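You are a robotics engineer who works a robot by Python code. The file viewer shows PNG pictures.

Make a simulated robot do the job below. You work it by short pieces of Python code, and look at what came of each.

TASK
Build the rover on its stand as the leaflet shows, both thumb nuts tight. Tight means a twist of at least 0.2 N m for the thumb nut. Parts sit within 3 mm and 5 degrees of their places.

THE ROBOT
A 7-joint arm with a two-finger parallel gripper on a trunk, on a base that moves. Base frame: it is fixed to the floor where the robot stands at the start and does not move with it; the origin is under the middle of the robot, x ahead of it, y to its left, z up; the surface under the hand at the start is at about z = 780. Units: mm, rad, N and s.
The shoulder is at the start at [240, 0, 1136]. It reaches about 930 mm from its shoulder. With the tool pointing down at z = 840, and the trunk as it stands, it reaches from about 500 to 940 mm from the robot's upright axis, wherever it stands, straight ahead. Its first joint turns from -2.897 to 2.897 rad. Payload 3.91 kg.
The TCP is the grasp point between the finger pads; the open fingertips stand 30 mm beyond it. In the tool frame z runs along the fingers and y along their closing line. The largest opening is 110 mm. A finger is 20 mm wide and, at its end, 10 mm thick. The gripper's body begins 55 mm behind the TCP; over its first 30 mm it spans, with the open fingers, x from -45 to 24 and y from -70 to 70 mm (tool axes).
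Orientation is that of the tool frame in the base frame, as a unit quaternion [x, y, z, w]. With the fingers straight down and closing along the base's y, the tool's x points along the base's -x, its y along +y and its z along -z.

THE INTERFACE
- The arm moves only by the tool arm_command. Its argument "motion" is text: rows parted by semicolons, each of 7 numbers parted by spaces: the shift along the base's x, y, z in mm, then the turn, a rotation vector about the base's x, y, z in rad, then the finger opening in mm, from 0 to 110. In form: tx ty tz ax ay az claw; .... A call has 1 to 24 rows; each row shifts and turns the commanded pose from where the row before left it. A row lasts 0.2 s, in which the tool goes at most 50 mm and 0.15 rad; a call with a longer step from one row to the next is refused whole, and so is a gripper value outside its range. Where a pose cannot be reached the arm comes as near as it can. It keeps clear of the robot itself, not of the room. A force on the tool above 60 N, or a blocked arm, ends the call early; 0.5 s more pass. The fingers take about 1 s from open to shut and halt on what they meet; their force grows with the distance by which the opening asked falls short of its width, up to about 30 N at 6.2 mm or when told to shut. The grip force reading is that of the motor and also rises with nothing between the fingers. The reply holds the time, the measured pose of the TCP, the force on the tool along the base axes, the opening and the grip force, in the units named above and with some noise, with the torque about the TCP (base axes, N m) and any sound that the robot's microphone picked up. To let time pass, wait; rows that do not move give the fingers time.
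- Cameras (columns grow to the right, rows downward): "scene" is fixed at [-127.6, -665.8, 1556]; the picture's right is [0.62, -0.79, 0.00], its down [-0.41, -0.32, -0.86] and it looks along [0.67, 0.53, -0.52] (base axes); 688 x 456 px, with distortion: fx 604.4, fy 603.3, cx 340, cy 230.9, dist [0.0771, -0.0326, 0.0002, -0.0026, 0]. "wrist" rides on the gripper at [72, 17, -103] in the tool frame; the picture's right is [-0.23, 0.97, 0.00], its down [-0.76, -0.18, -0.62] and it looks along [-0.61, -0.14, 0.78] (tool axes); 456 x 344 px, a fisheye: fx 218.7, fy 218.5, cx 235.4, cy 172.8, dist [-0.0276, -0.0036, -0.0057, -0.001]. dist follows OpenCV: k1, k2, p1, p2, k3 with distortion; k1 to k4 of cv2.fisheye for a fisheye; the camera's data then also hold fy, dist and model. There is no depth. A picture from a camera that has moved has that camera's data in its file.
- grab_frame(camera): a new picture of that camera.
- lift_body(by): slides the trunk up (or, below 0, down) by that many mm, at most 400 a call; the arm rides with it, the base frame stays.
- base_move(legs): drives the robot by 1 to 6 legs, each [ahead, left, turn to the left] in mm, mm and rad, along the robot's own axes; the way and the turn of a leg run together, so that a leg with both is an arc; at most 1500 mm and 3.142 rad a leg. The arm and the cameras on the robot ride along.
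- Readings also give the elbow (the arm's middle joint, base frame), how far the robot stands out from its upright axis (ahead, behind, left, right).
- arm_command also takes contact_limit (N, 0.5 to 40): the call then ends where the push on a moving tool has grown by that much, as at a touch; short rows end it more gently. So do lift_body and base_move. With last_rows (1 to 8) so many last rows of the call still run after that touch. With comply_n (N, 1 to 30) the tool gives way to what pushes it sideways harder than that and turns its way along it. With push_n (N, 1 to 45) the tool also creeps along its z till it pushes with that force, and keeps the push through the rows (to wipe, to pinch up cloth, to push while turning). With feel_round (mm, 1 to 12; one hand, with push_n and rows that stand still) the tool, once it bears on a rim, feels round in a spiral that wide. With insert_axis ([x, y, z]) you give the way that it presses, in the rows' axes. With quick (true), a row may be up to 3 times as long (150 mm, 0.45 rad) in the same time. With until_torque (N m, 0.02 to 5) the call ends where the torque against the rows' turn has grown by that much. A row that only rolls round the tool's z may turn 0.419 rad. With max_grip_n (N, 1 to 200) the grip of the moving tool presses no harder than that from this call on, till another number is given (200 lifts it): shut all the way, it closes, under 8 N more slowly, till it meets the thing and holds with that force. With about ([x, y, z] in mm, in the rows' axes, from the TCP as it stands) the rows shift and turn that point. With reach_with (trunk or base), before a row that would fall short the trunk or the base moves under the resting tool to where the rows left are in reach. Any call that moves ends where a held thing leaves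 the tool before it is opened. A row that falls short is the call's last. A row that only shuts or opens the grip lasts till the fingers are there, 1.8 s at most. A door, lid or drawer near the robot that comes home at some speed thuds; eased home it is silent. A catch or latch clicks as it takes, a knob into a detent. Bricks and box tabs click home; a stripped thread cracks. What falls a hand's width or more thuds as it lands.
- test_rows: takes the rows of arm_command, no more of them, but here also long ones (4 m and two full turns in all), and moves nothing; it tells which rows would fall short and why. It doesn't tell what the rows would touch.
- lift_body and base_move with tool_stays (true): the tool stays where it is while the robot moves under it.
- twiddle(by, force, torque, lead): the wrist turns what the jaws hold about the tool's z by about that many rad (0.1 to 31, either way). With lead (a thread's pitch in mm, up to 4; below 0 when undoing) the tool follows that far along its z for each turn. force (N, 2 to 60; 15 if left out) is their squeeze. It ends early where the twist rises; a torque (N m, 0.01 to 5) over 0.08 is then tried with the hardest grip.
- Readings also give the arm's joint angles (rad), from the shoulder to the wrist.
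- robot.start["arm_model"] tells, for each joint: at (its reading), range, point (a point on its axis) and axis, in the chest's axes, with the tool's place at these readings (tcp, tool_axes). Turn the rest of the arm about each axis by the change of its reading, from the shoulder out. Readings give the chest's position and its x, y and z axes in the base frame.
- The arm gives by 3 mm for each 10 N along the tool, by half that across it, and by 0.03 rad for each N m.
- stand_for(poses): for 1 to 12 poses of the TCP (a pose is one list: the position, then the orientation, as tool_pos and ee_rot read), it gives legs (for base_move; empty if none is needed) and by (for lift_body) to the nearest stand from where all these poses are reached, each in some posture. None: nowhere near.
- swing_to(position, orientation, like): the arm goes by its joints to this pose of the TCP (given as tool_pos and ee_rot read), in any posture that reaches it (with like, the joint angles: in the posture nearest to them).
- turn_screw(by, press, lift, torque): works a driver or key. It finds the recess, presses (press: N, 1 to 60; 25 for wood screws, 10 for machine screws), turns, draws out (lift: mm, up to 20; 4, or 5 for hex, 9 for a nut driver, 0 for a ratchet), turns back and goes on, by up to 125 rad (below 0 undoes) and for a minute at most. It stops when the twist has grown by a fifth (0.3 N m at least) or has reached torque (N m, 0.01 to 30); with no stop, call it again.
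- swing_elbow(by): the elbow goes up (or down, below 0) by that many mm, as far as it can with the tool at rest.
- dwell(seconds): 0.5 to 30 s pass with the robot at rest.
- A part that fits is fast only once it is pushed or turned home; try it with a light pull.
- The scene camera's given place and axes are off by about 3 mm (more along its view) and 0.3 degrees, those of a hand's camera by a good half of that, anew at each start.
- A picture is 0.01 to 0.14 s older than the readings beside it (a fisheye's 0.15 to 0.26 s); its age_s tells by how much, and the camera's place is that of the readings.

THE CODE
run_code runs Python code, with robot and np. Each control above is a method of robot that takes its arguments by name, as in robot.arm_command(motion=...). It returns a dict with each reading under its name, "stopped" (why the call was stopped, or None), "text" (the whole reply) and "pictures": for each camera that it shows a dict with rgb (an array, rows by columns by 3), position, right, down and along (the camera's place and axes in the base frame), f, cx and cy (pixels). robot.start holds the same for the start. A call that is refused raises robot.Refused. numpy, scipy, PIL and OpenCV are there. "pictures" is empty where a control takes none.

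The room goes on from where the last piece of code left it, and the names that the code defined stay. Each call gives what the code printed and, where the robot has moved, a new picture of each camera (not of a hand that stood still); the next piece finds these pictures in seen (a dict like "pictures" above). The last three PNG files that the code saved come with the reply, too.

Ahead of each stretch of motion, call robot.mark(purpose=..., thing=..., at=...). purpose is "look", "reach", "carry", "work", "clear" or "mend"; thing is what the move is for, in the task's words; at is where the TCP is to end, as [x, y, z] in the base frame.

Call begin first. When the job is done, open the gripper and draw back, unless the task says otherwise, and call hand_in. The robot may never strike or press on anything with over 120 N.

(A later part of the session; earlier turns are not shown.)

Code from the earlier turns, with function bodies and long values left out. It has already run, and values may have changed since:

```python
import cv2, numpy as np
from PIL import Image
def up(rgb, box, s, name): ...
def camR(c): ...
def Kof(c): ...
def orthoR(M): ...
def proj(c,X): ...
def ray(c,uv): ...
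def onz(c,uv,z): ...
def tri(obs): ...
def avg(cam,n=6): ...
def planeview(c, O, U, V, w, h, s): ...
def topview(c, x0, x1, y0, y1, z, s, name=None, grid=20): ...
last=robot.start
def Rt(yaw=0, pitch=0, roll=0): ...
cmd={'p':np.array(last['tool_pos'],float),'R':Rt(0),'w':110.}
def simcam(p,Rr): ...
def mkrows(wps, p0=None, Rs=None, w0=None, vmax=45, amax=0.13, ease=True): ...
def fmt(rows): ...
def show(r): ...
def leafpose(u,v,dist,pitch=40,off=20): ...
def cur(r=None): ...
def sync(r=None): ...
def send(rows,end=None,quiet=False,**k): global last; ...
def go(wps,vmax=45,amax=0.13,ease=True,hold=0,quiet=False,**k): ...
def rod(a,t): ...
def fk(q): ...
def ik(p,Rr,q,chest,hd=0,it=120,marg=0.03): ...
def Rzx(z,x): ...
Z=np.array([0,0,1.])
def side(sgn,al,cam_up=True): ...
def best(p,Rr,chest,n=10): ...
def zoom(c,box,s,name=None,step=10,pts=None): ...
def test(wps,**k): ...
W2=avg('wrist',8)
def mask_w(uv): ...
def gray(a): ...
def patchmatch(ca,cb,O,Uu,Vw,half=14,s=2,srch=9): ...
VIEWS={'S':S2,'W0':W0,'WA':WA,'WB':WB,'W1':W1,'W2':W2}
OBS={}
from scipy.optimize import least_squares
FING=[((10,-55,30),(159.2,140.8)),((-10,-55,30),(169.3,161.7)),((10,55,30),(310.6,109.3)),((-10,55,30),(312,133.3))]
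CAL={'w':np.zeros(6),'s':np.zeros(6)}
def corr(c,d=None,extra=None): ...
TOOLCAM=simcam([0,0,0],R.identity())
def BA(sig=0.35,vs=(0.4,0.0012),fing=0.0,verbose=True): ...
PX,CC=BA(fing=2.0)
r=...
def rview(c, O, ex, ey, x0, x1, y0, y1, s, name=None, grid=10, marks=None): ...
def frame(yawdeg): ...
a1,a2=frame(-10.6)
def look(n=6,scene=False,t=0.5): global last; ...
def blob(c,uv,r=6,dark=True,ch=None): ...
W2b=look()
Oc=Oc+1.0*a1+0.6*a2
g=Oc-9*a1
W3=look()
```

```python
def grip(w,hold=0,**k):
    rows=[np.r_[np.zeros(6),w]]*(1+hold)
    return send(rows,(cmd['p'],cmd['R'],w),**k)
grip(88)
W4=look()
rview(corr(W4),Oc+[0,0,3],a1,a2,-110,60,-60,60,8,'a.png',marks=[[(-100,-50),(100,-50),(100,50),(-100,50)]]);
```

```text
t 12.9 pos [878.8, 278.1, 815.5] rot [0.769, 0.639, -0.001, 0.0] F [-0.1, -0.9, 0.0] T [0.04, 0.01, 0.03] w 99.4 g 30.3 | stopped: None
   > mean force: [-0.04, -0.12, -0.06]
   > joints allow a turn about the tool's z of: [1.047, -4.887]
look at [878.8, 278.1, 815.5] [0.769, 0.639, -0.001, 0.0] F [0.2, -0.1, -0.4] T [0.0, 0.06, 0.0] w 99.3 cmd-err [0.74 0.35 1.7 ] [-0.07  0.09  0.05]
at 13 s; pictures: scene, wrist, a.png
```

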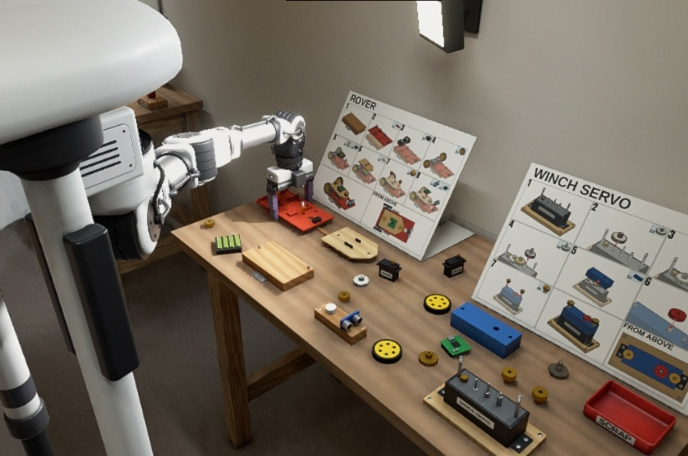

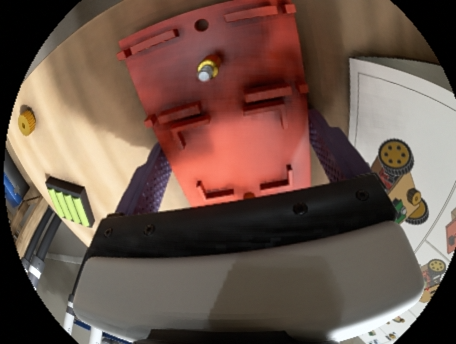

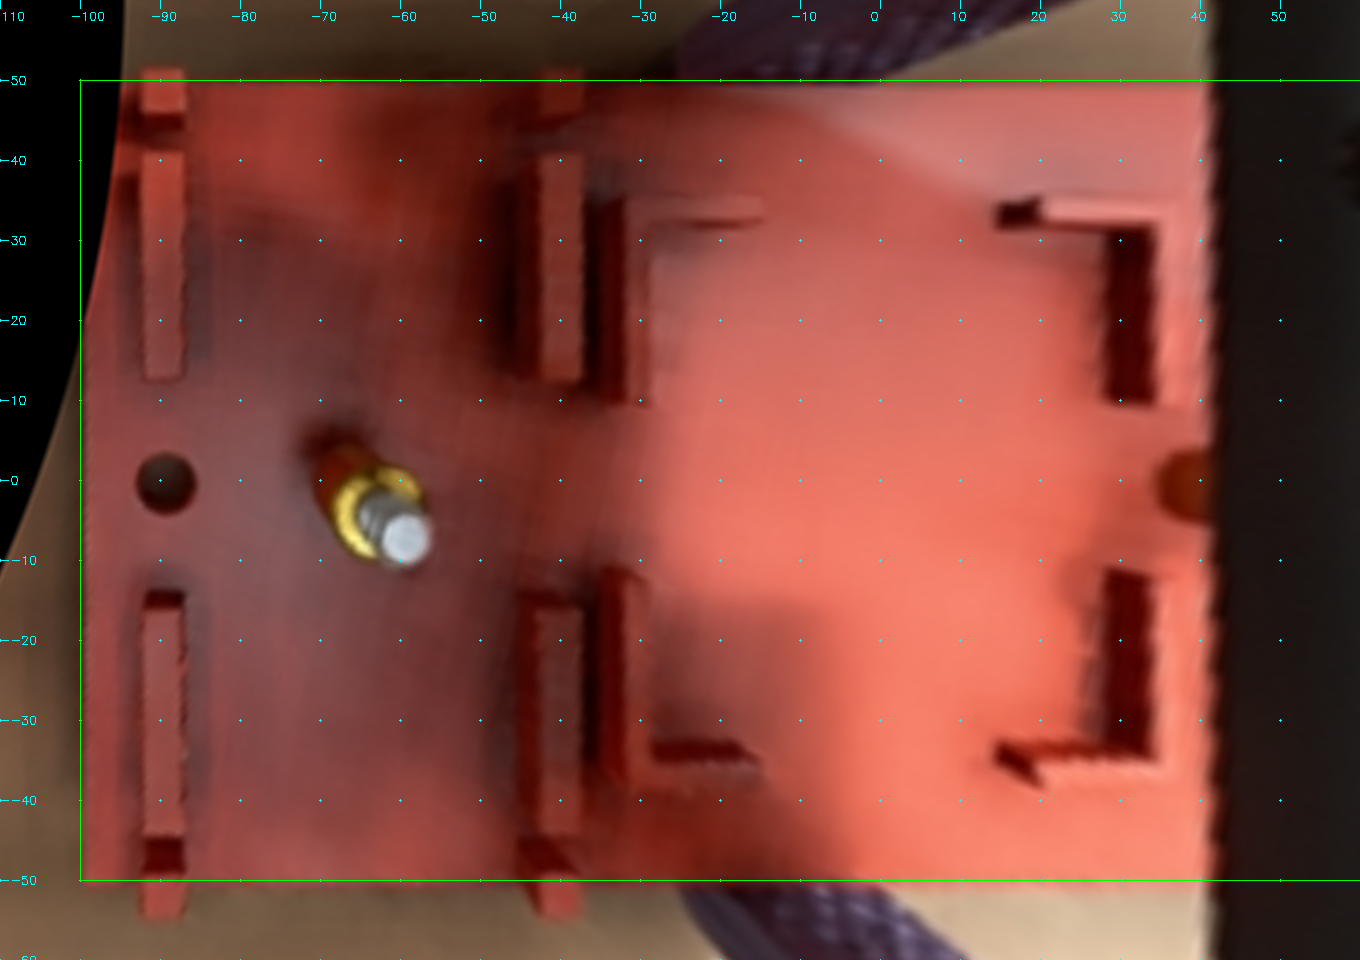

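```python
pinr,pinf=PX['pin_r'],PX['pin_f']
b1,b2=frame(-10.1)
tgt=pinr+80*b1
im=zoom(W4,(0,0,456,260),3,None,20)
for k,(lat,fw,z,col) in enumerate([(125,0,885,(255,0,0)),(125,30,885,(0,255,0)),(125,-50,885,(0,0,255)),(140,0,920,(255,255,0)),(140,30,920,(255,0,255))]):
    p=tgt+lat*b2+fw*b1; p[2]=z
    uv=proj(corr(simcam(p,Rt(-100.1))),[pinr,pinf])
    for u,v in uv: cv2.circle(im,(int(u*3),int(v*3)),6,col,2)
Image.fromarray(im).save('a.png')
```

```text
at 13 s; pictures: a.png
```

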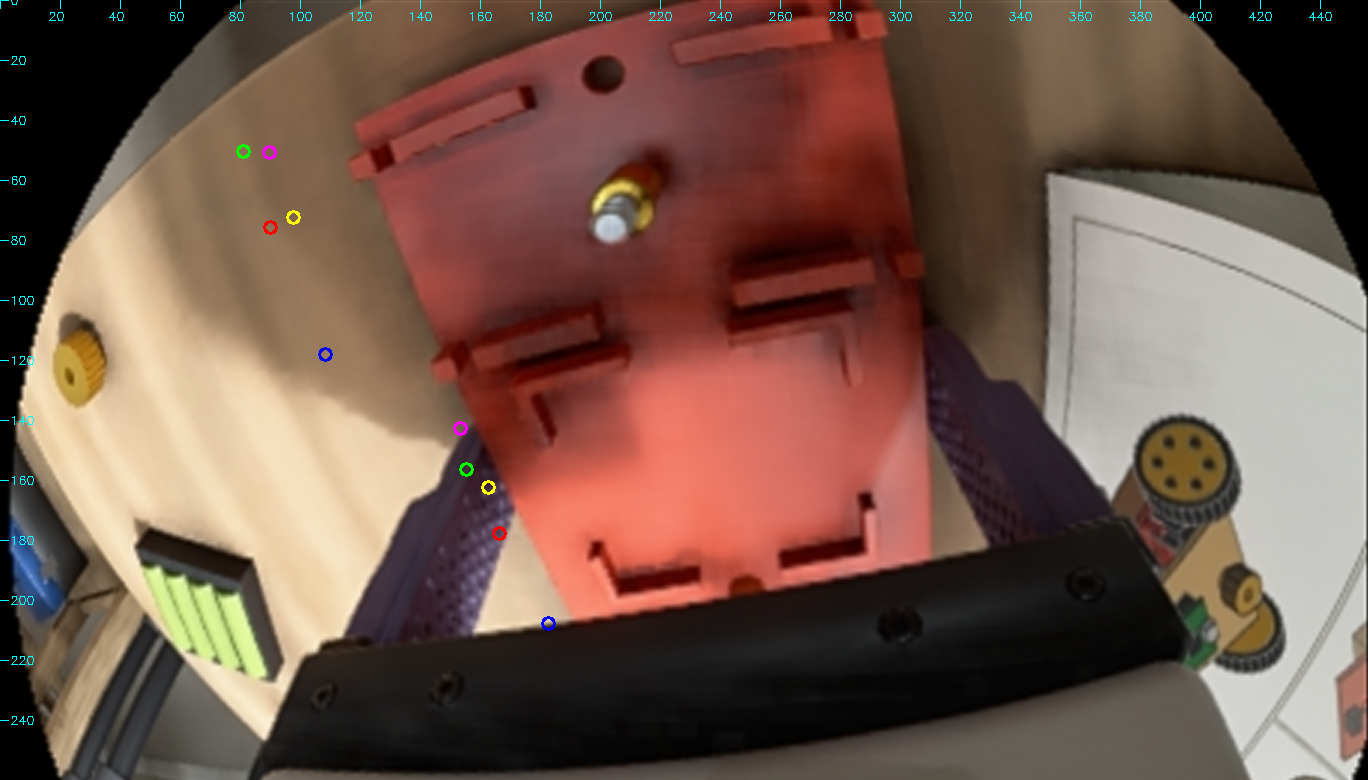

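```python
p=tgt+122*b2-32*b1; p[2]=882
print(proj(corr(simcam(p,Rt(-100.1))),[pinr,pinf]))
robot.mark(purpose='carry',thing='chassis',at=[float(tgt[0]),float(tgt[1]),822])
go([(cmd['p']+[-3,-3,45],None,None),(p,Rt(-100.1),None)],vmax=30)
W5,S5=look(scene=True)
zoom(W5,(40,60,220,230),7,'a.png',10,proj(corr(W5),[pinr,pinf,PX['st_fr'],PX['st_nr'],PX['st_ff']]));
print(blob(W4,(201.5,24.5),11,ch=0),blob(W5,(201.5,24.5),11,ch=0))
```

```text
[[102.17 103.19]
 [179.06 199.22]]
t 15.7 pos [791.8, 129.5, 881.5] rot [0.765, 0.644, -0.002, -0.001] F [0.1, 0.2, -2.6] T [-0.03, -0.01, -0.01] w 99.3 g 29.6 | stopped: None
   > joints allow a turn about the tool's z of: [1.745, -4.363]
look at [792.1, 129.3, 881.7] [0.766, 0.643, -0.002, -0.001] F [0.3, 0.1, -1.9] T [0.02, 0.01, -0.04] w 99.3 cmd-err [ 1.66 -0.82 -0.3 ] [-0.06  0.25  0.12]
[200.82  24.94] [201.82  24.81]
at 16 s; pictures: scene, wrist, a.png
```

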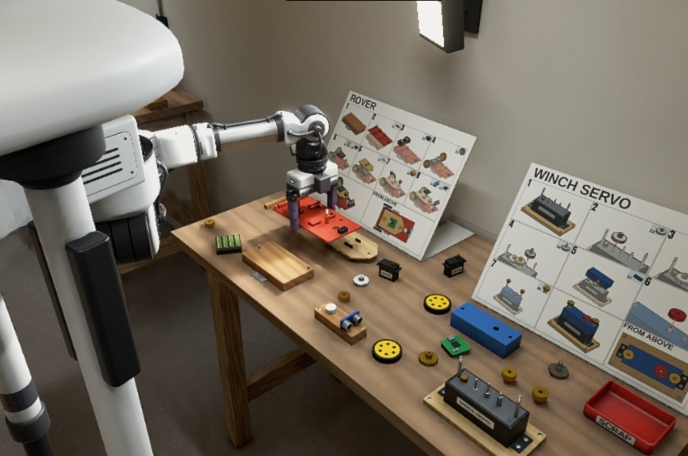

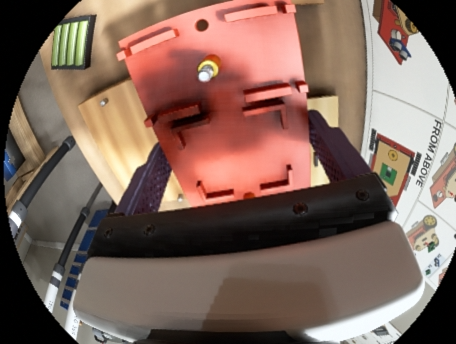

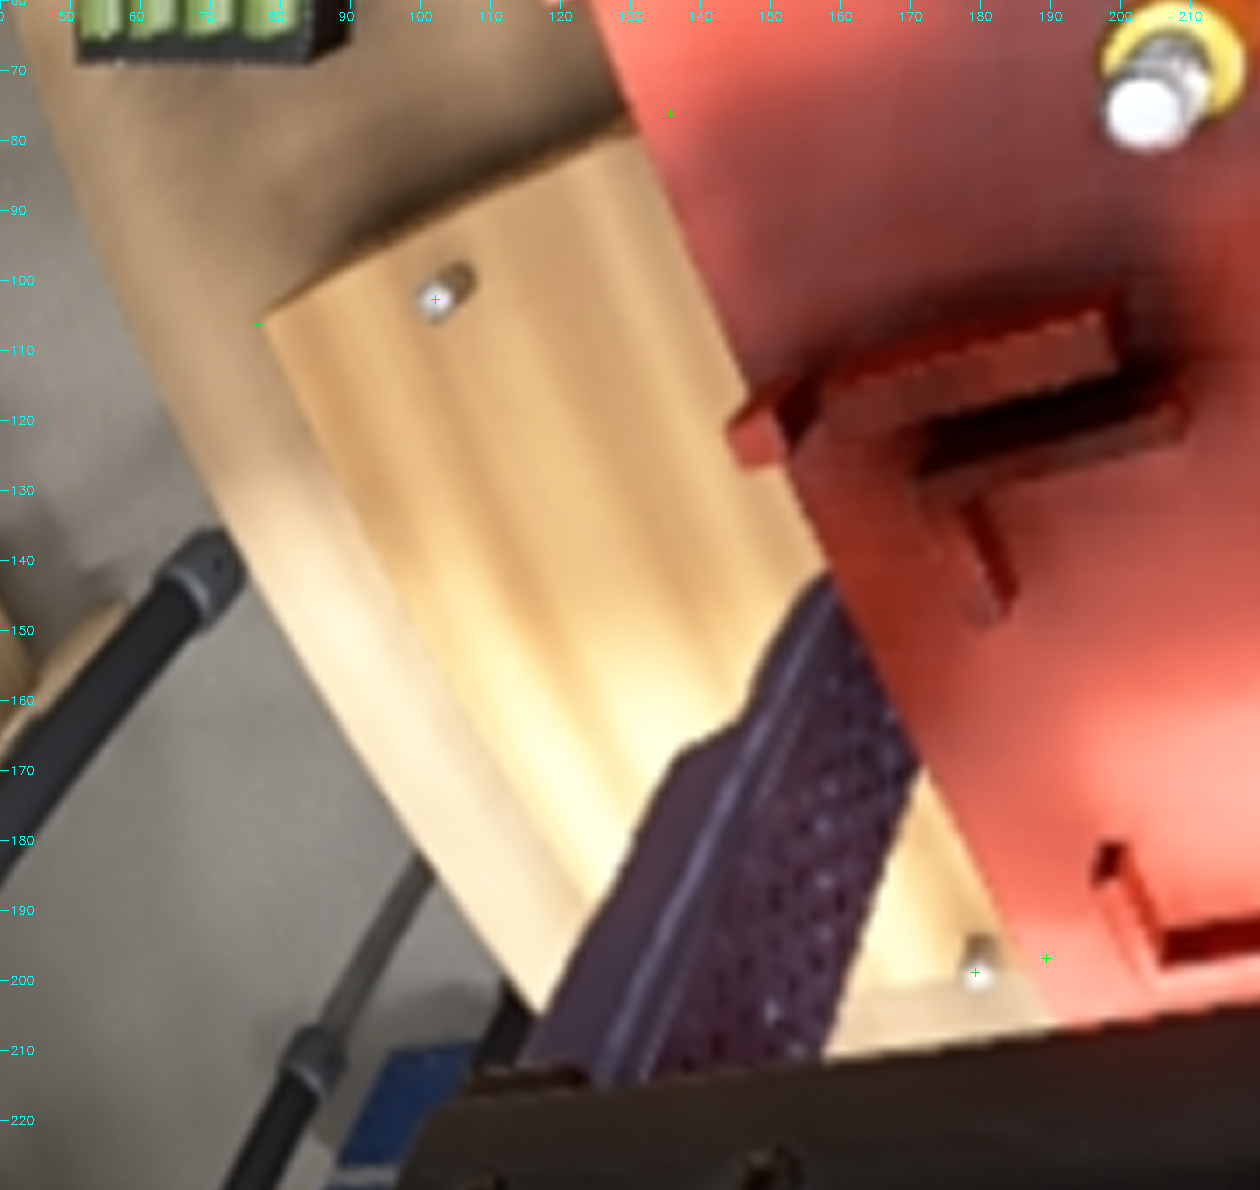

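```python
def BA(sig=0.35,fing=1.5,verbose=True,only=None):
    names=[k for k,o in OBS.items() if len(o)>1]; wv=[n for n in VIEWS if VIEWS[n]['model']=='fisheye']
    X0=np.array([tri([(corr(VIEWS[n]),uv) for n,uv in OBS[k].items()])[0] for k in names])
    idx={n:[i for i,k in enumerate(names) if n in OBS[k]] for n in VIEWS}; uvs={n:np.array([OBS[names[i]][n] for i in idx[n]],float) for n in VIEWS}
    sc=np.r_[1,1,1,.002,.002,.002]
    pri=np.array([[.25]*3+[.0008]*3 if ('tp' in VIEWS[n] or n=='W0') else [1.5]*3+[.004]*3 for n in wv])
    def cams(x):
        return {n:corr(VIEWS[n],x[:6]*sc,x[12+6*wv.index(n):18+6*wv.index(n)]*sc) if n in wv else corr(VIEWS[n],x[6:12]*sc) for n in VIEWS}
    def f(x,det=False):
        X=x[12+6*len(wv):].reshape(-1,3); C=cams(x); res=[];D={}
        for n in VIEWS:
            if idx[n]:
                e=proj(C[n],X[idx[n]])-uvs[n]; res.append(e.ravel()/sig); D[n]=e
        if det: return D
        res.append(x[:6]*sc/np.r_[1.2,1.2,2,.003,.003,.003]); res.append(x[6:12]*sc/np.r_[3,3,5,.005,.005,.005])
        res.append((x[12:12+6*len(wv)].reshape(-1,6)*sc/pri).ravel())
        if fing: res.append((proj(corr(TOOLCAM,x[:6]*sc),[a for a,b in FING])-[b for a,b in FING]).ravel()*fing)
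        return np.concatenate(res)
    x0=np.r_[CAL['w']/sc,CAL['s']/sc,np.zeros(6*len(wv)),X0.ravel()]
    s=least_squares(f,x0,loss='soft_l1',max_nfev=25); x=s.x
    CAL['w']=x[:6]*sc; CAL['s']=x[6:12]*sc
    cov=np.linalg.inv(s.jac.T@s.jac)
    print('w',x[:3],np.degrees(CAL['w'][3:]),'sd',np.sqrt(np.diag(cov))[:3],np.degrees(np.sqrt(np.diag(cov))[3:6]*.002)); print('s',x[6:9],np.degrees(CAL['s'][3:]))
    D=f(x,True)
    for n in D:
        k=np.abs(D[n]).max(1).argmax(); print(n,len(D[n]),'rms %.2f'%np.sqrt((D[n]**2).mean()),'worst',names[idx[n][k]],D[n][k], x[12+6*wv.index(n):18+6*wv.index(n)] if n in wv else '')
    X=dict(zip(names,x[12+6*len(wv):].reshape(-1,3)))
    if verbose:
        for k in names:
            if k[0]!='L' and (only is None or k.startswith(only)): print(k,X[k])
    return X,cams(x)
OBS.update({'ch_pff':{'W2':(280.6,53.9),'W3':(303.8,88.0)},'ch_pnf':{'W2':(188,73.6),'W3':(148.4,122.9)},'ch_pnr':{'W2':(175.6,32.4),'W3':(121.1,55.6)},'ch_pfr':{'W2':(272.2,10.6),'W3':(291.6,7.8)}})
for k,o in OBS.items():
    if 'W2' in o: o['W2']=np.array(o['W2'])+[0.77,0.51]
VIEWS.update({'W2':W2b,'W3':W3,'W5':W5})
OBS['ch_hr']['W3']=(202.0,24.4); OBS['ch_sr']['W3']=(204.1,75.7); OBS['ch_nr']['W3']=(117.8,41.3)
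OBS['pin_r']['W5']=(102.2,102.8); OBS['pin_f']['W5']=(179.7,199.1); OBS['st_nr']['W5']=(77.3,105.6)
PX,CC=BA()
for a,b in [('ch_nf','ch_ff'),('ch_nf','ch_nr'),('ch_hr','ch_hf'),('pin_r','pin_f'),('ch_sr','ch_sf'),('dk_hr','dk_hf'),('st_nr','st_nf'),('st_fr','st_ff'),('st_nr','st_fr')]:
    d=PX[b]-PX[a]; print(a,b,round(np.linalg.norm(d[:2]),2),round(np.degrees(np.arctan2(d[1],d[0])),2))
```

```text
w [-0.04 -0.06 -1.05] [-0.23  0.06  0.14] sd [0.4  0.52 0.68] [0.16 0.08 0.1 ]
s [0.44 3.19 2.5 ] [-0.06  0.07 -0.15]
S 30 rms 0.22 worst nut1 [0.77 0.23] 
W0 14 rms 0.29 worst ch_ff [0.04 0.81] [ 0.01  0.03 -0.01 -0.02 -0.01  0.09]
WA 33 rms 0.03 worst L31 [-0.02 -0.08] [ 0.41 -0.96 -0.98  0.79  0.3  -0.7 ]
WB 26 rms 0.03 worst L8 [-0.01 -0.1 ] [-0.45 -0.48 -0.77  0.67  0.44  0.14]
W1 22 rms 0.12 worst st_nr [ 0.4  -0.09] [-0.34 -0.03 -2.15 -0.28 -0.06  0.96]
W2 16 rms 0.18 worst ch_sr [0.17 0.72] [ 0.18  0.26  0.09 -0.18  0.09  0.01]
W3 7 rms 0.09 worst ch_nr [ 0.22 -0.09] [-0.08 -0.46 -0.06  0.11 -0.01  0.  ]
W5 3 rms 0.09 worst st_nr [-0.11  0.17] [-0.02  0.06 -0.   -0.05 -0.02 -0.06]
ch_hr [892.66 356.64 797.12]
ch_sr [888.15 334.04 831.65]
ch_nr [844.67 375.72 795.89]
ch_hf [899.37 215.2  796.28]
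ch_sf [868.65 231.01 831.03]
ch_cas [863.4  201.38 795.1 ]
ch_sock [859.1  179.11 806.14]
ch_nf [808.11 178.98 796.19]
ch_ff [906.98 160.8  795.89]
dk_nr [805.01 121.92 794.88]
dk_fr [888.53 107.59 795.18]
dk_hr [843.53  98.05 795.28]
dk_hf [823.86  -5.18 795.49]
st_nf [612.81  62.09 801.18]
st_ff [694.37  47.91 801.03]
st_nr [639.47 214.43 800.12]
st_fr [722.34 199.94 800.74]
st_nfb [612.38  63.35 779.49]
pin_f [686.74  56.73 809.49]
pin_r [679.29 197.92 808.82]
nut2 [669.67 -53.64 792.55]
nut1 [701.06 391.67 792.71]
ch_pff [929.04 304.09 808.46]
ch_pnf [837.77 319.91 804.47]
ch_pnr [846.53 364.87 805.1 ]
ch_pfr [936.27 347.99 814.25]
ch_nf ch_ff 100.53 -10.42
ch_nf ch_nr 200.11 79.47
ch_hr ch_hf 141.6 -87.29
pin_r pin_f 141.38 -86.98
ch_sr ch_sf 104.85 -100.72
dk_hr dk_hf 105.09 -100.79
st_nr st_nf 154.65 -99.93
st_fr st_ff 154.58 -100.43
st_nr st_fr 84.13 -9.91
at 16 s; pictures: none, as the robot has not moved
```

```python
def tcam(c):
    o=dict(corr(TOOLCAM)); o['rgb']=c['rgb']; return o
def sample(c,X,ch=None):
    uv=proj(c,X).astype(np.float32); im=c['rgb'].astype(np.float32)
    v=cv2.remap(im,uv[:,0].reshape(1,-1),uv[:,1].reshape(1,-1),cv2.INTER_LINEAR)[0]
    return v if ch is None else v@np.array(ch,float)
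def edge(c,P,n,rng=3,ch=(1/3,1/3,1/3),along=None,L=2,sign=0):
    t=np.arange(-rng,rng+.01,.1); P=np.array(P,float); n=np.array(n,float)
    offs=[0] if along is None else np.linspace(-L,L,9)
    v=np.mean([sample(c,P+t[:,None]*n+(0 if along is None else o*np.array(along,float)),ch) for o in offs],0)
    g=np.gradient(cv2.GaussianBlur(v.reshape(1,-1),(0,0),3,borderType=cv2.BORDER_REPLICATE)[0]); g=np.abs(g) if sign==0 else g*sign
    w=np.clip(g-0.5*g.max(),0,None); k=g.argmax(); w=w*(np.abs(t-t[k])<1.5)
    return (w*t).sum()/w.sum()
X_,Y_,Z_=np.eye(3)
T5=tcam(W5)
for x in (70,60,50,20,-15,-25,-35,-45):
    l=-50+edge(T5,(x,-50,19),Y_,3,(1,-1,0),X_); r=50+edge(T5,(x,50,19),Y_,3,(1,-1,0),X_); print(x,round(l,2),round(r,2),round((l+r)/2,2),round(r-l,2))
print(onz(T5,blob(W5,(201.5,24.5),11,ch=0),19))
rview(T5,[0,0,19],-X_,Y_,-100,60,-60,60,8,'a.png',marks=[[(-91,-50),(109,-50),(109,50),(-91,50)]]);
```

```text
70 -50.45 50.67 0.11 101.11
60 -50.16 50.92 0.38 101.08
50 -50.14 50.71 0.29 100.85
20 -49.76 50.02 0.13 99.78
-15 -50.06 50.29 0.11 100.35
-25 -50.08 50.31 0.11 100.39
-35 -50.81 50.05 -0.38 100.86
-45 -50.39 49.86 -0.27 100.24
[[78.57  0.5  19.  ]]
at 16 s; pictures: a.png
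```

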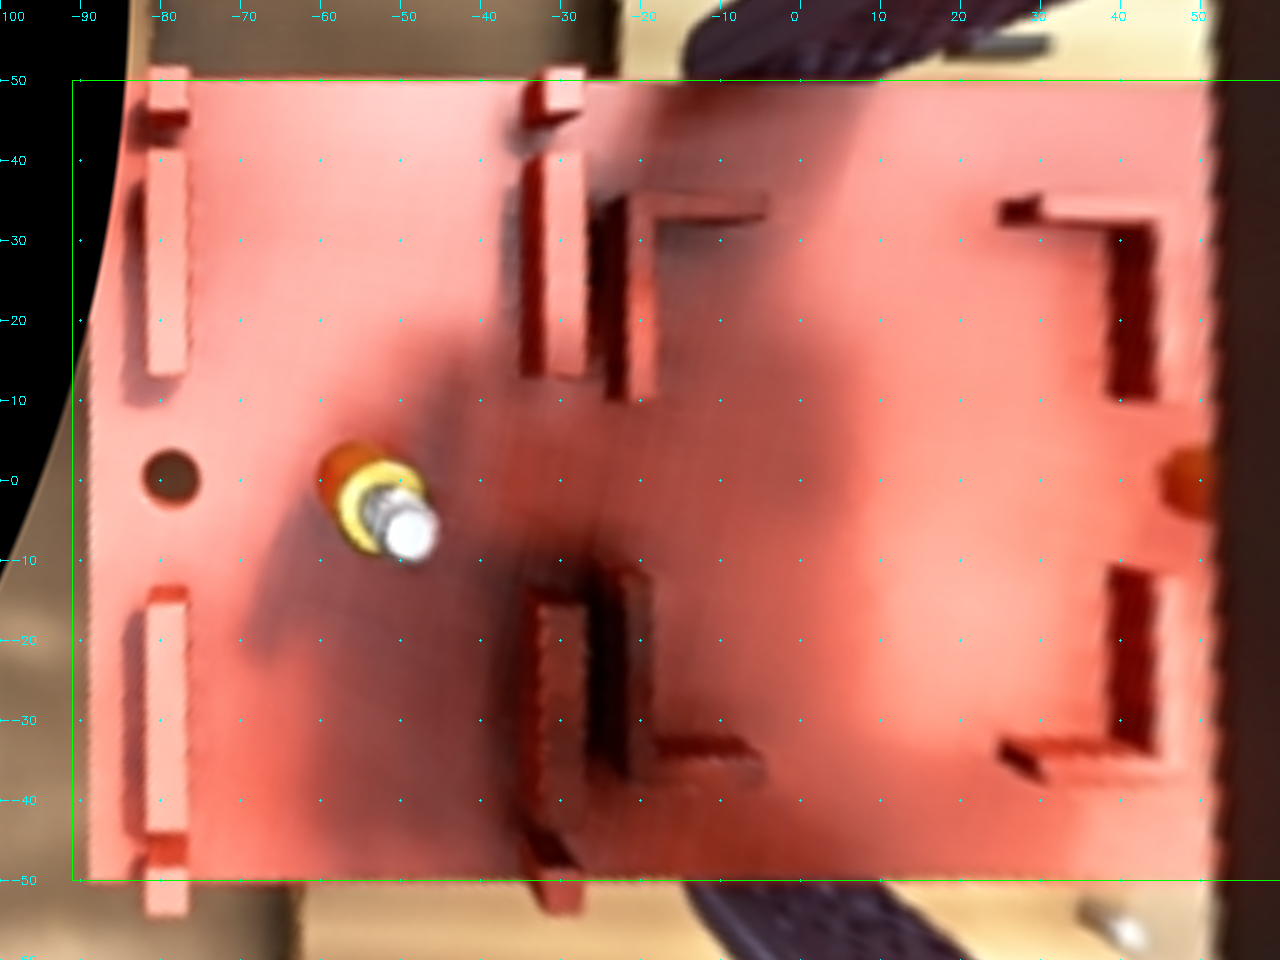

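```python
def rel(p,Rr):
    # commanded pose that should bring the measured pose to (p,Rr)
    mp,mR=cur(); return cmd['p']+(np.array(p,float)-mp),(Rr*mR.inv())*cmd['R']
Rg=Rt(-100.0)
pg=PX['pin_r']-Rg.apply([78.6,0.5,0]); pg[2]=836.5; print(pg)
pc,Rc=rel(pg,Rg)
go([(pc+[12,0,16],Rc,None),(pc,None,None)],vmax=25)
W6,S6=look(scene=True)
print('err',cur()[0]-pg,np.degrees((cur()[1]*Rg.inv()).as_rotvec()))
zoom(W6,(180,5,225,45),20,'a.png',5,proj(corr(W6),[PX['pin_r']]));
zoom(S6,(225,200,345,300),9,'b.png',10);
```

```text
[665.15 120.6  836.5 ]
t 18.0 pos [662.7, 120.5, 837.5] rot [0.766, 0.643, 0.001, 0.0] F [0.3, 1.6, -1.8] T [0.02, 0.02, 0.0] w 99.3 g 30.2 | stopped: None
   > joints allow a turn about the tool's z of: [1.92, -4.189]
look at [663.2, 120.5, 837.4] [0.766, 0.643, 0.001, 0.0] F [-0.9, 0.1, -1.0] T [0.03, -0.02, -0.03] w 99.3 cmd-err [-0.29 -0.92  0.6 ] [0.01 0.16 0.14]
err [-1.95 -0.1   0.9 ] [ 0.07 -0.09  0.02]
at 19 s; pictures: scene, wrist, a.png, b.png
```

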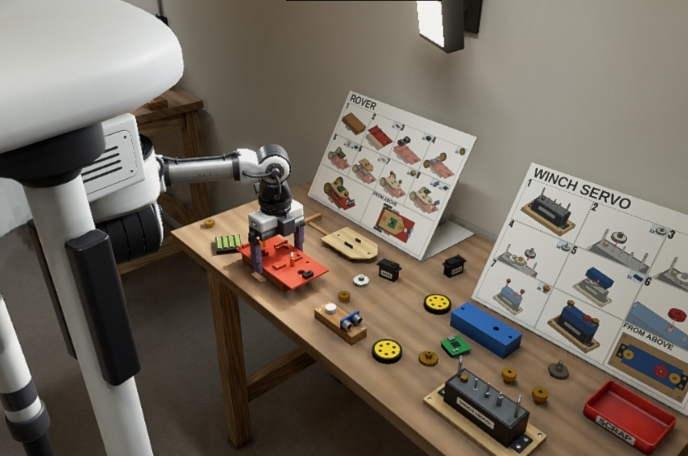

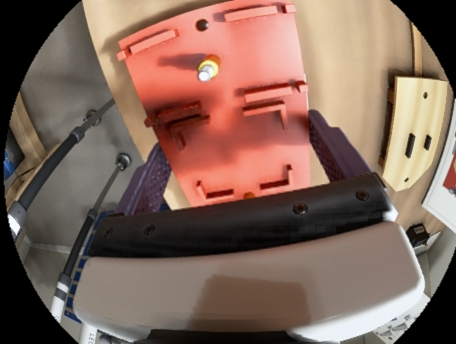

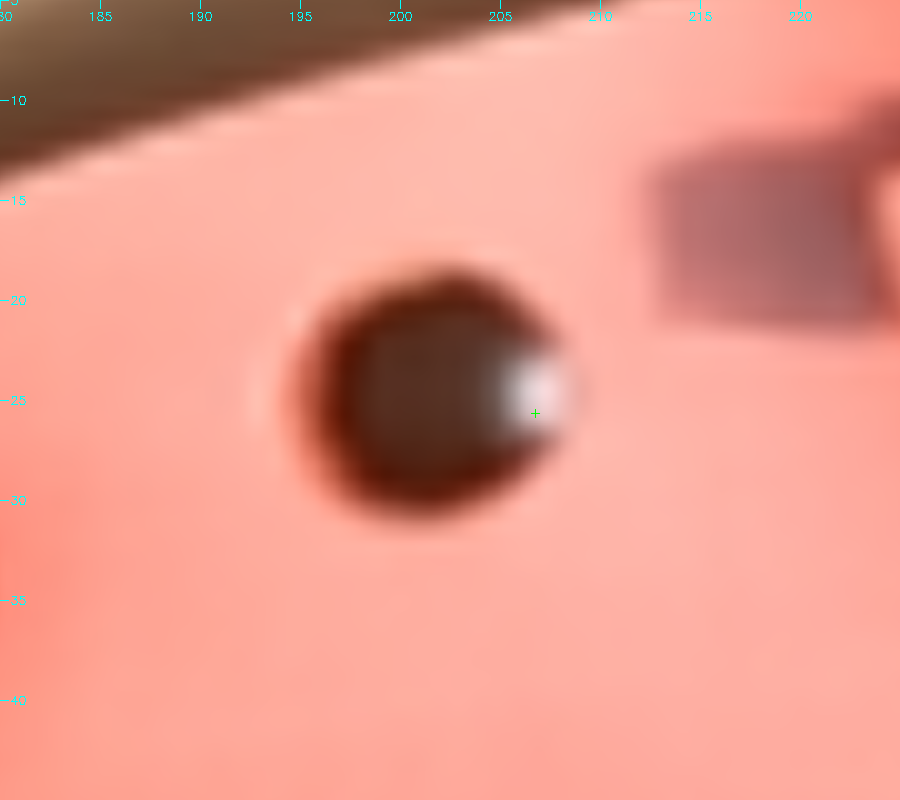

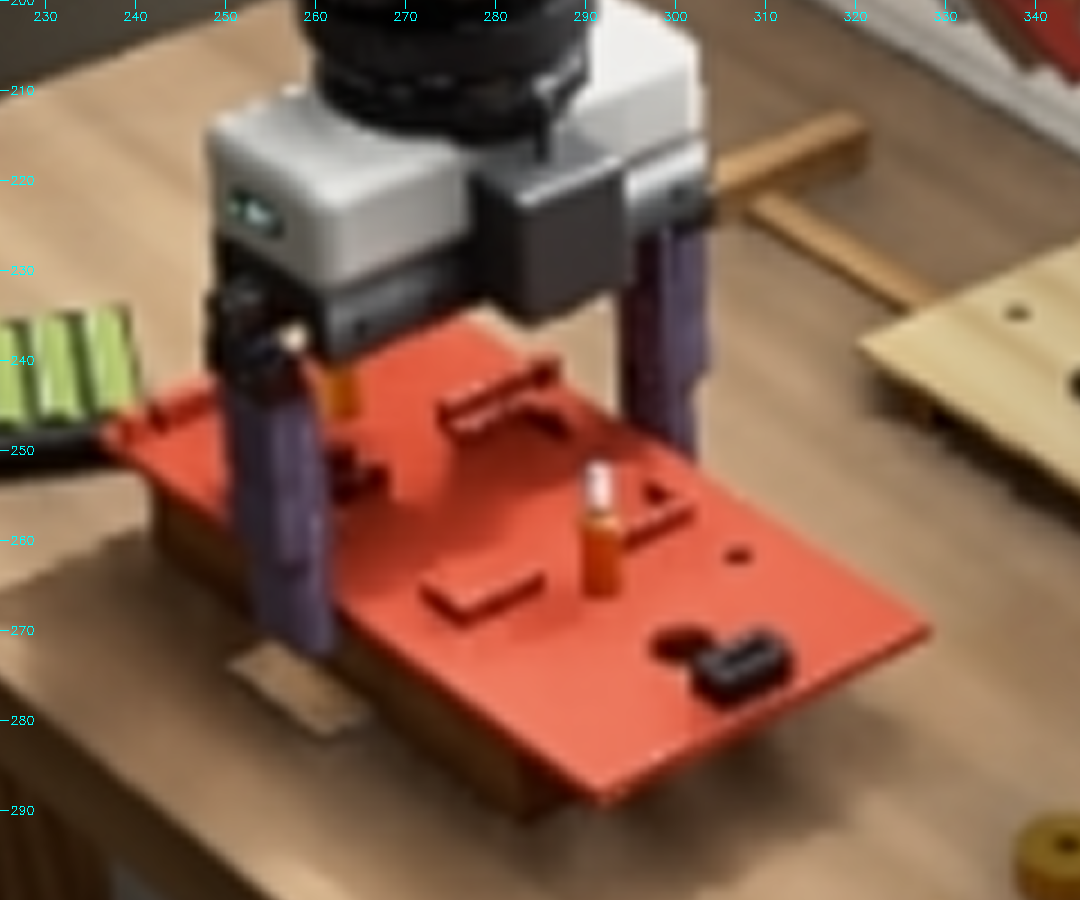

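```python
pc,Rc=rel(pg+[0.2,0.2,-2],Rg)
go([(pc,Rc,None)],vmax=3,hold=1)
pc,Rc=rel(np.r_[pg[:2]+[0.2,0.2],821.5],Rg)
go([(pc,Rc,None)],vmax=2,contact_limit=5,ease=False)
W7,S7=look(scene=True)
zoom(W7,(180,5,225,45),20,'a.png',5,proj(corr(W7),[PX['pin_r']]));
zoom(S7,(225,200,345,300),9,'b.png',10);
```

```text
t 19.4 pos [667.1, 122.5, 835.5] rot [0.766, 0.643, 0.0, 0.0] F [0.1, -0.9, -0.9] T [-0.01, 0.03, 0.0] w 99.3 g 30.2 | stopped: None
   > joints allow a turn about the tool's z of: [1.92, -4.189]
t 20.7 pos [665.6, 120.8, 832.9] rot [0.768, 0.64, 0.002, 0.003] F [0.7, -0.6, 0.4] T [0.03, -0.01, -0.05] w 99.3 g 30.2 | stopped: stopped in row 4: the force on the tool changed by as much as was asked; the commanded pose now lies on the row's line, as far along as the tool got
   > joints allow a turn about the tool's z of: [1.92, -4.189]
   > stopped in row 4: the force on the tool changed by as much as was asked; the commanded pose now lies on the row's line, as far along as the tool got
look at [666.4, 120.5, 833.9] [0.768, 0.641, 0.002, 0.003] F [0.1, -1.9, -0.2] T [0.02, -0.02, -0.01] w 99.3 cmd-err [ 0.8 -0.3  1. ] [-0.    0.    0.09]
at 21 s; pictures: scene, wrist, a.png, b.png
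```

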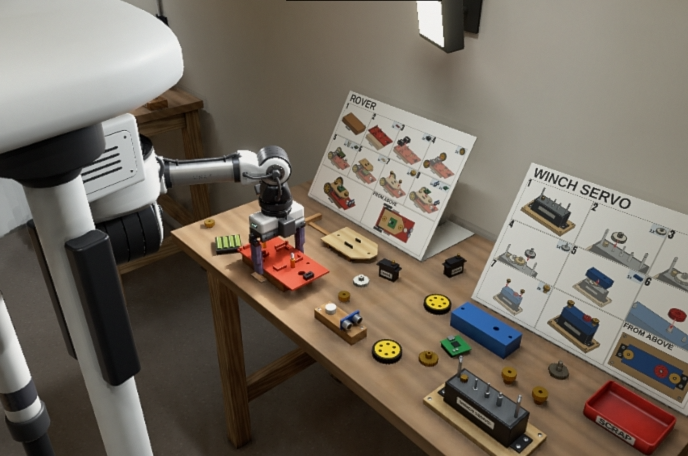

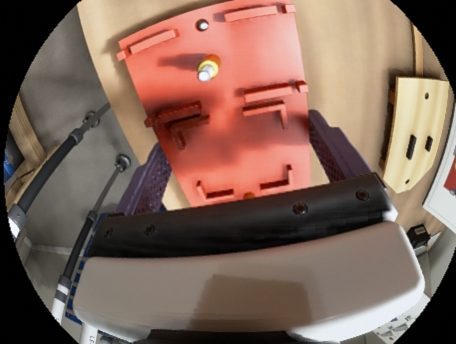

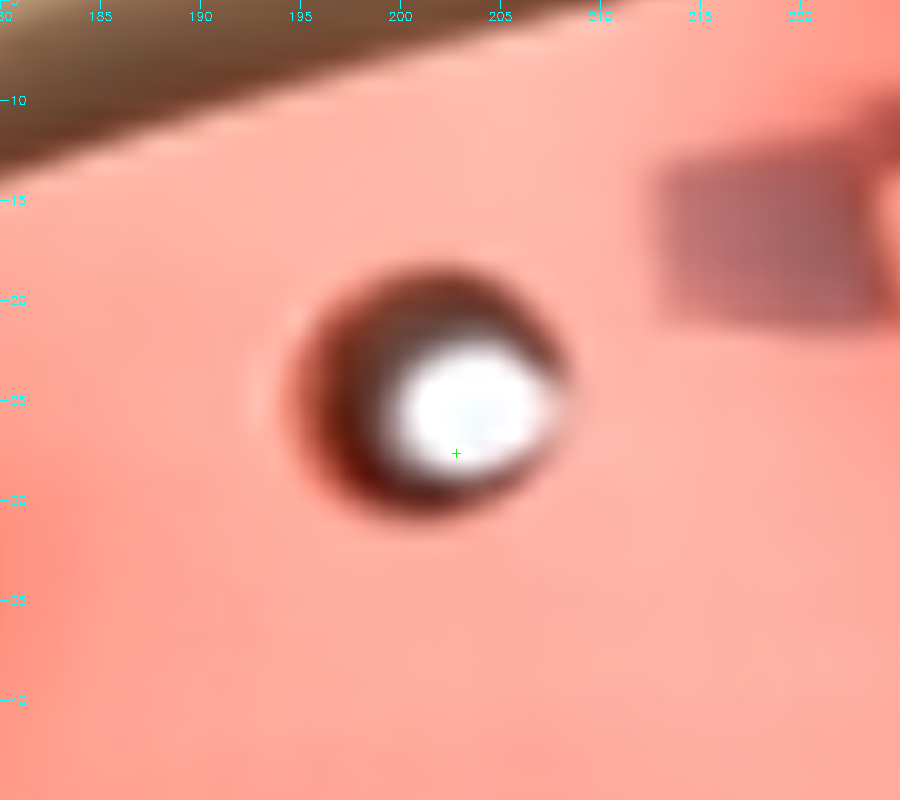

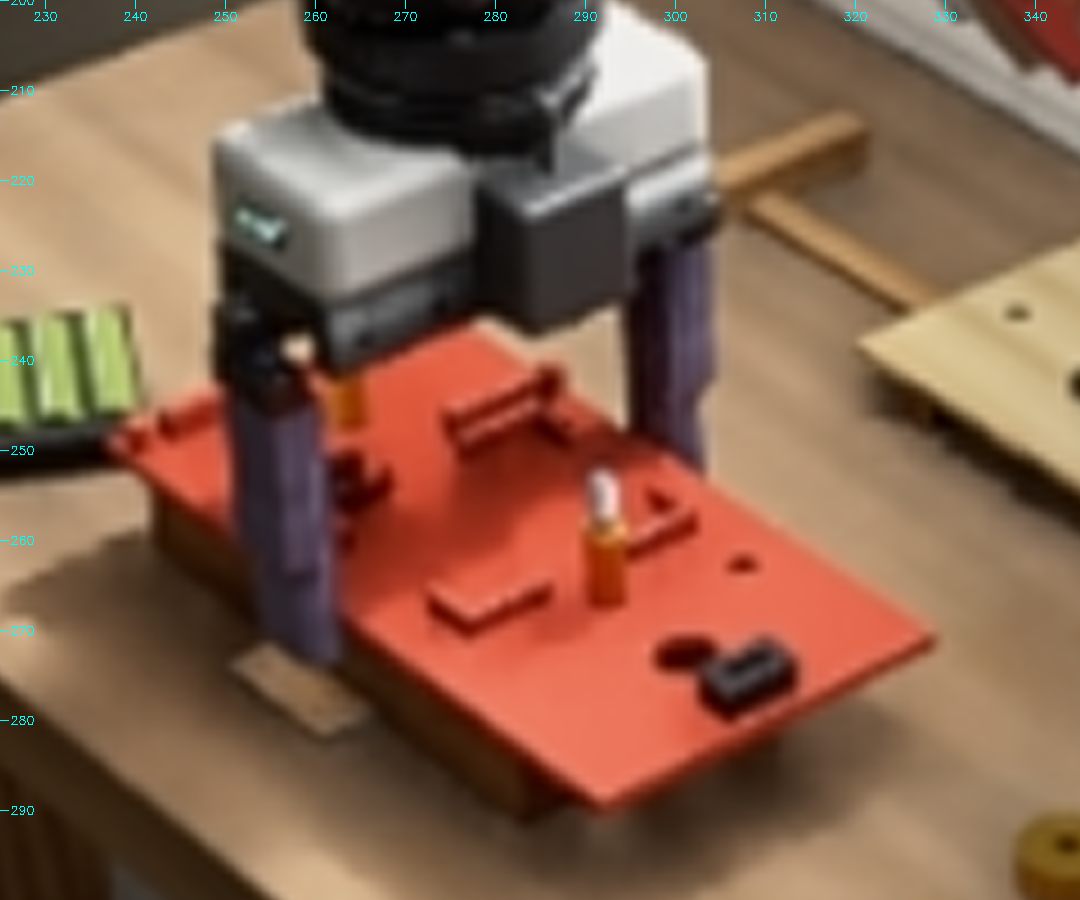

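```python
T7=tcam(W7)
pin_t=onz(T7,(203.5,25.6),24); print('pin in tool',pin_t,'world',cur()[0]+cur()[1].apply(pin_t))
pw=cur()[0]+cur()[1].apply(pin_t)
pg2=pw-Rg.apply([78.6,0.5,0]); pg2[2]=831; print(pg2)
pc,Rc=rel(pg2,Rg)
go([(pc,Rc,None)],vmax=1.5,ease=False,hold=3)
W8=look()
zoom(W8,(180,5,225,45),20,'a.png',5,proj(corr(W8),[pw]));
```

```text
pin in tool [[78.06  0.58 24.  ]] world [[681.1  197.15 809.84]]
Traceback (most recent call last):
  File "code28", line 5, in <module>
    pg2=pw-Rg.apply([78.6,0.5,0]); pg2[2]=831; print(pg2)
                                   ~~~^^^
IndexError: index 2 is out of bounds for axis 0 with size 1
at 21 s; pictures: none, as the robot has not moved
```

```python
pw=pw[0]
pp=onz(corr(W5),[(102.2,102.8),(179.7,199.1)],810.5); d=pp[1]-pp[0]; print(pp,np.linalg.norm(d),np.degrees(np.arctan2(d[1],d[0])))
pg2=pw-Rg.apply([78.6,0.5,0]); pg2[2]=831; print(pg2)
pc,Rc=rel(pg2,Rg)
go([(pc,Rc,None)],vmax=1.5,ease=False,hold=3)
W8=look()
zoom(W8,(180,5,225,45),20,'a.png',5,proj(corr(W8),[pw]));
```

```text
[[680.65 197.98 810.5 ]
 [687.59  57.67 810.5 ]] 140.48727078719187 -87.17121627421655
[666.95 119.83 831.  ]
t 22.5 pos [666.3, 120.6, 827.8] rot [0.767, 0.642, -0.001, 0.0] F [1.0, -2.1, -2.3] T [-0.04, -0.04, -0.14] w 99.3 g 29.9 | stopped: None
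   > mean force: [0.89, -2.24, -1.52]
   > joints allow a turn about the tool's z of: [1.92, -4.189]
look at [666.3, 120.6, 827.8] [0.767, 0.642, -0.001, 0.0] F [2.1, -2.0, -0.8] T [-0.08, -0.02, -0.14] w 99.3 cmd-err [ 0.15  0.47 -2.2 ] [-0.07  0.09 -0.05]
at 23 s; pictures: scene, wrist, a.png
```

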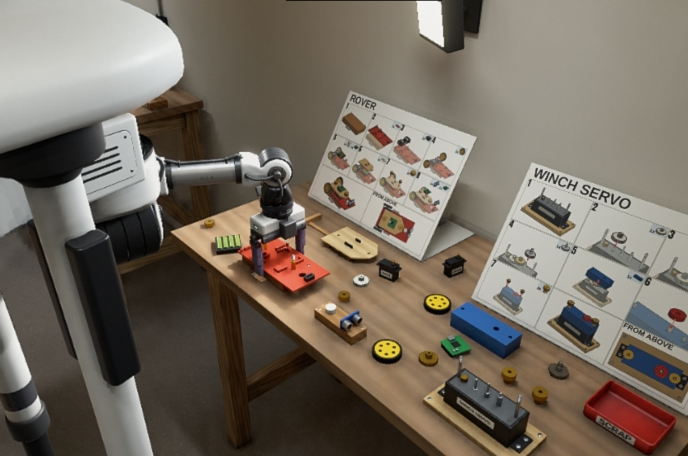

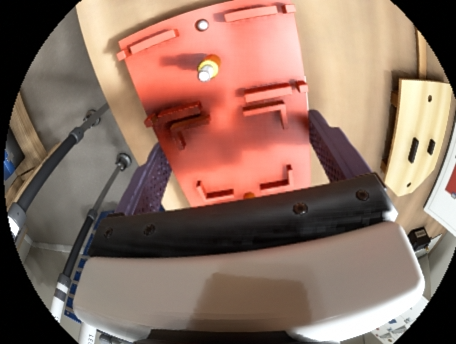

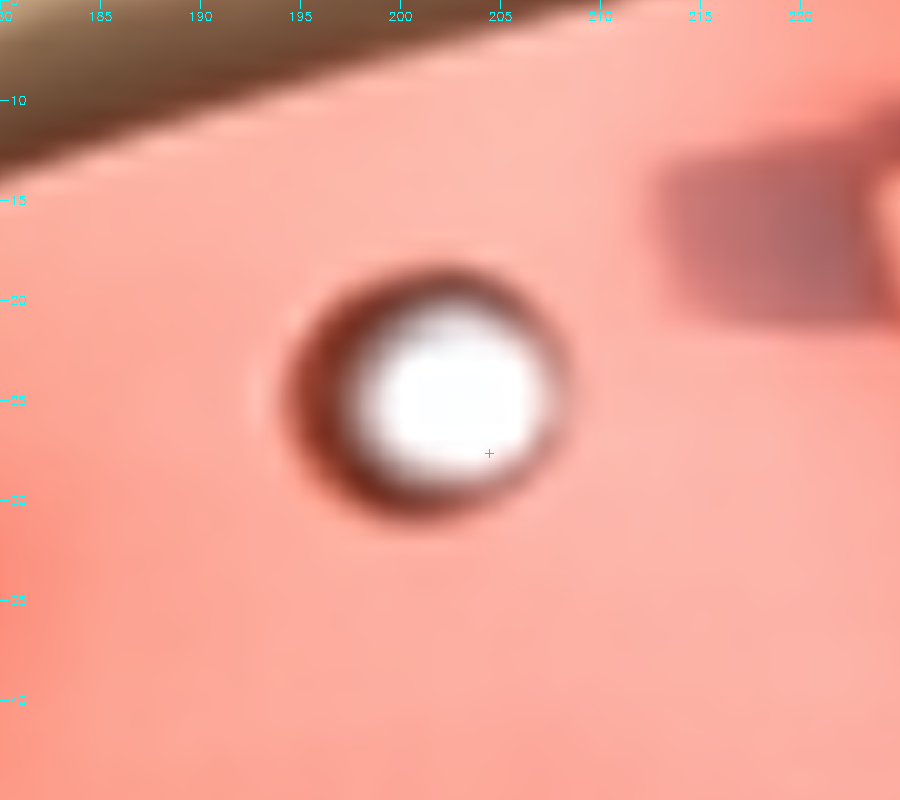

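```python
go([(cmd['p']+[0.3,-0.4,-7],None,None)],vmax=1.5,contact_limit=6,ease=False)
W9,S9=look(scene=True)
zoom(S9,(225,200,345,300),9,'b.png',10);
```

```text
t 24.7 pos [666.7, 119.5, 825.6] rot [0.767, 0.642, 0.0, 0.001] F [-1.0, -0.3, -0.6] T [-0.02, -0.08, -0.03] w 99.3 g 30.2 | stopped: stopped in row 5: the force on the tool changed by as much as was asked; the commanded pose now lies on the row's line, as far along as the tool got
   > joints allow a turn about the tool's z of: [1.92, -4.189]
   > stopped in row 5: the force on the tool changed by as much as was asked; the commanded pose now lies on the row's line, as far along as the tool got
look at [666.7, 119.5, 825.6] [0.767, 0.642, 0.0, 0.001] F [-0.3, -0.4, -0.5] T [-0.04, -0.06, -0.04] w 99.3 cmd-err [0. 0. 0.] [0. 0. 0.]
at 25 s; pictures: scene, wrist, b.png
```

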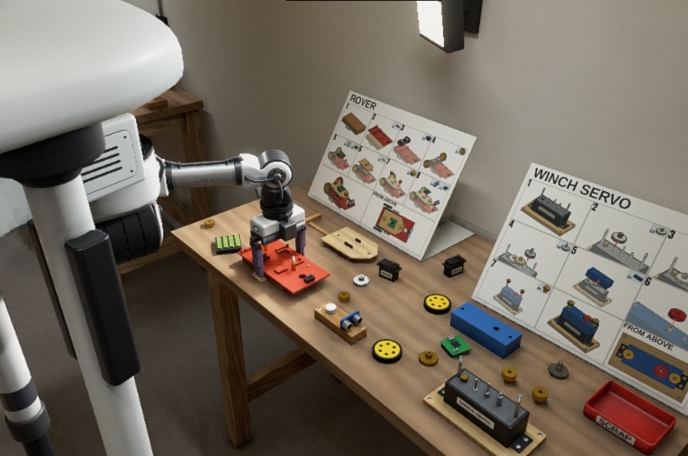

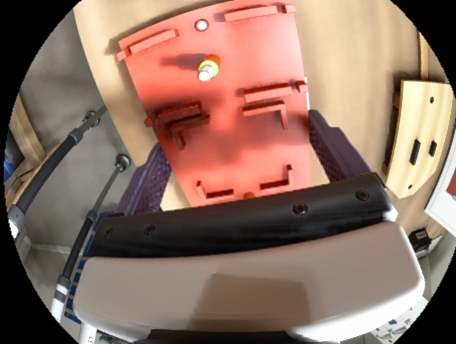

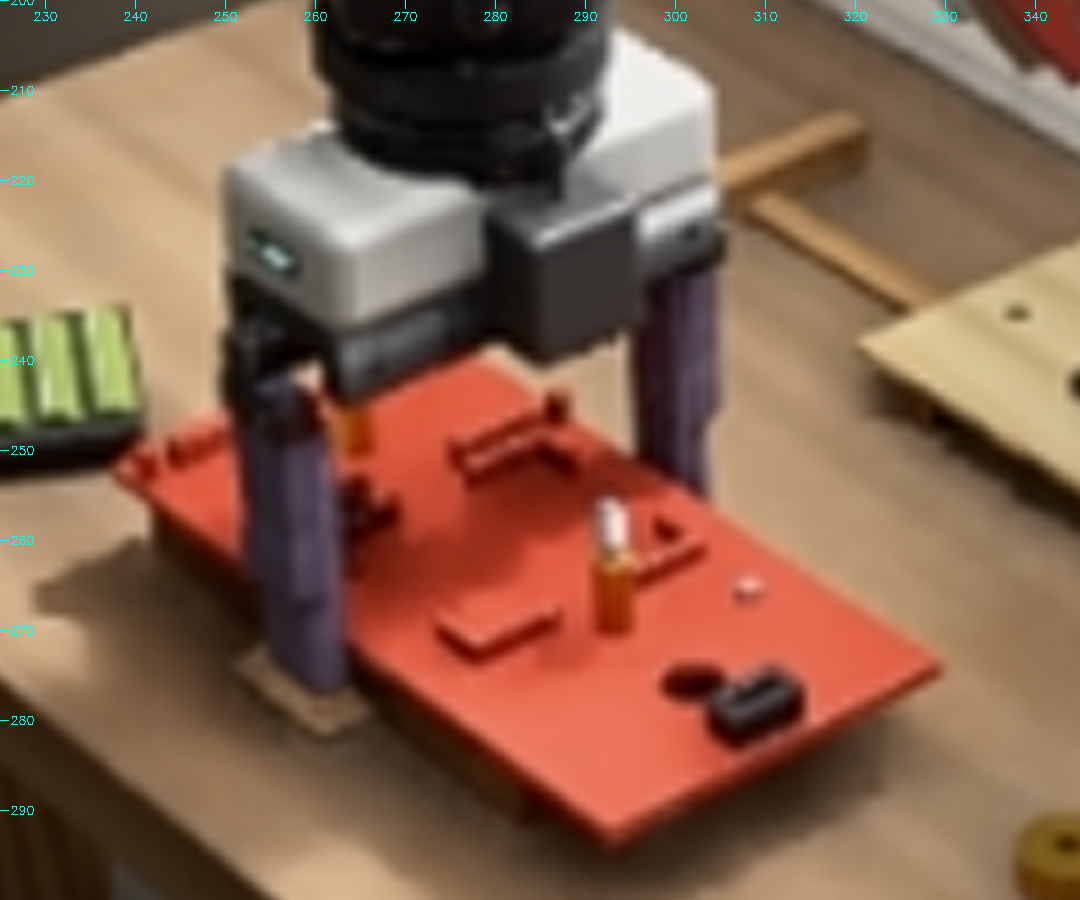

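```python
robot.mark(purpose='clear',thing='chassis',at=[667,119,905])
grip(110)
go([(cmd['p']+[0,0,80],None,110)],vmax=35)
W10,S10=look(scene=True)
b1,b2=frame(-10.3)
Os=np.array([665,109.3,806.5])
rview(corr(W10),Os,b1,b2,-110,110,-60,60,6.5,'a.png',marks=[[(-100,-50),(100,-50),(100,50),(-100,50)]]);
zoom(S10,(365,240,480,295),12,'b.png',10);
```

```text
t 25.8 pos [669.4, 120.9, 825.8] rot [0.764, 0.645, -0.001, 0.0] F [-0.1, -1.1, -0.3] T [0.02, 0.01, -0.03] w 110.1 g 0.0 | stopped: None
   > mean force: [-0.45, -0.07, 0.09]
   > joints allow a turn about the tool's z of: [1.92, -4.189]
t 27.1 pos [666.0, 119.3, 904.2] rot [0.764, 0.646, -0.001, 0.0] F [-0.7, -0.2, 1.1] T [-0.01, 0.01, 0.01] w 110.1 g 0.0 | stopped: None
   > joints allow a turn about the tool's z of: [1.92, -4.014]
look at [667.7, 119.5, 905.0] [0.764, 0.646, -0.001, 0.0] F [0.2, -0.1, 0.3] T [0.01, -0.01, 0.0] w 110.1 cmd-err [ 1.   0.  -0.6] [0.01 0.16 0.57]
at 28 s; pictures: scene, wrist, a.png, b.png
```

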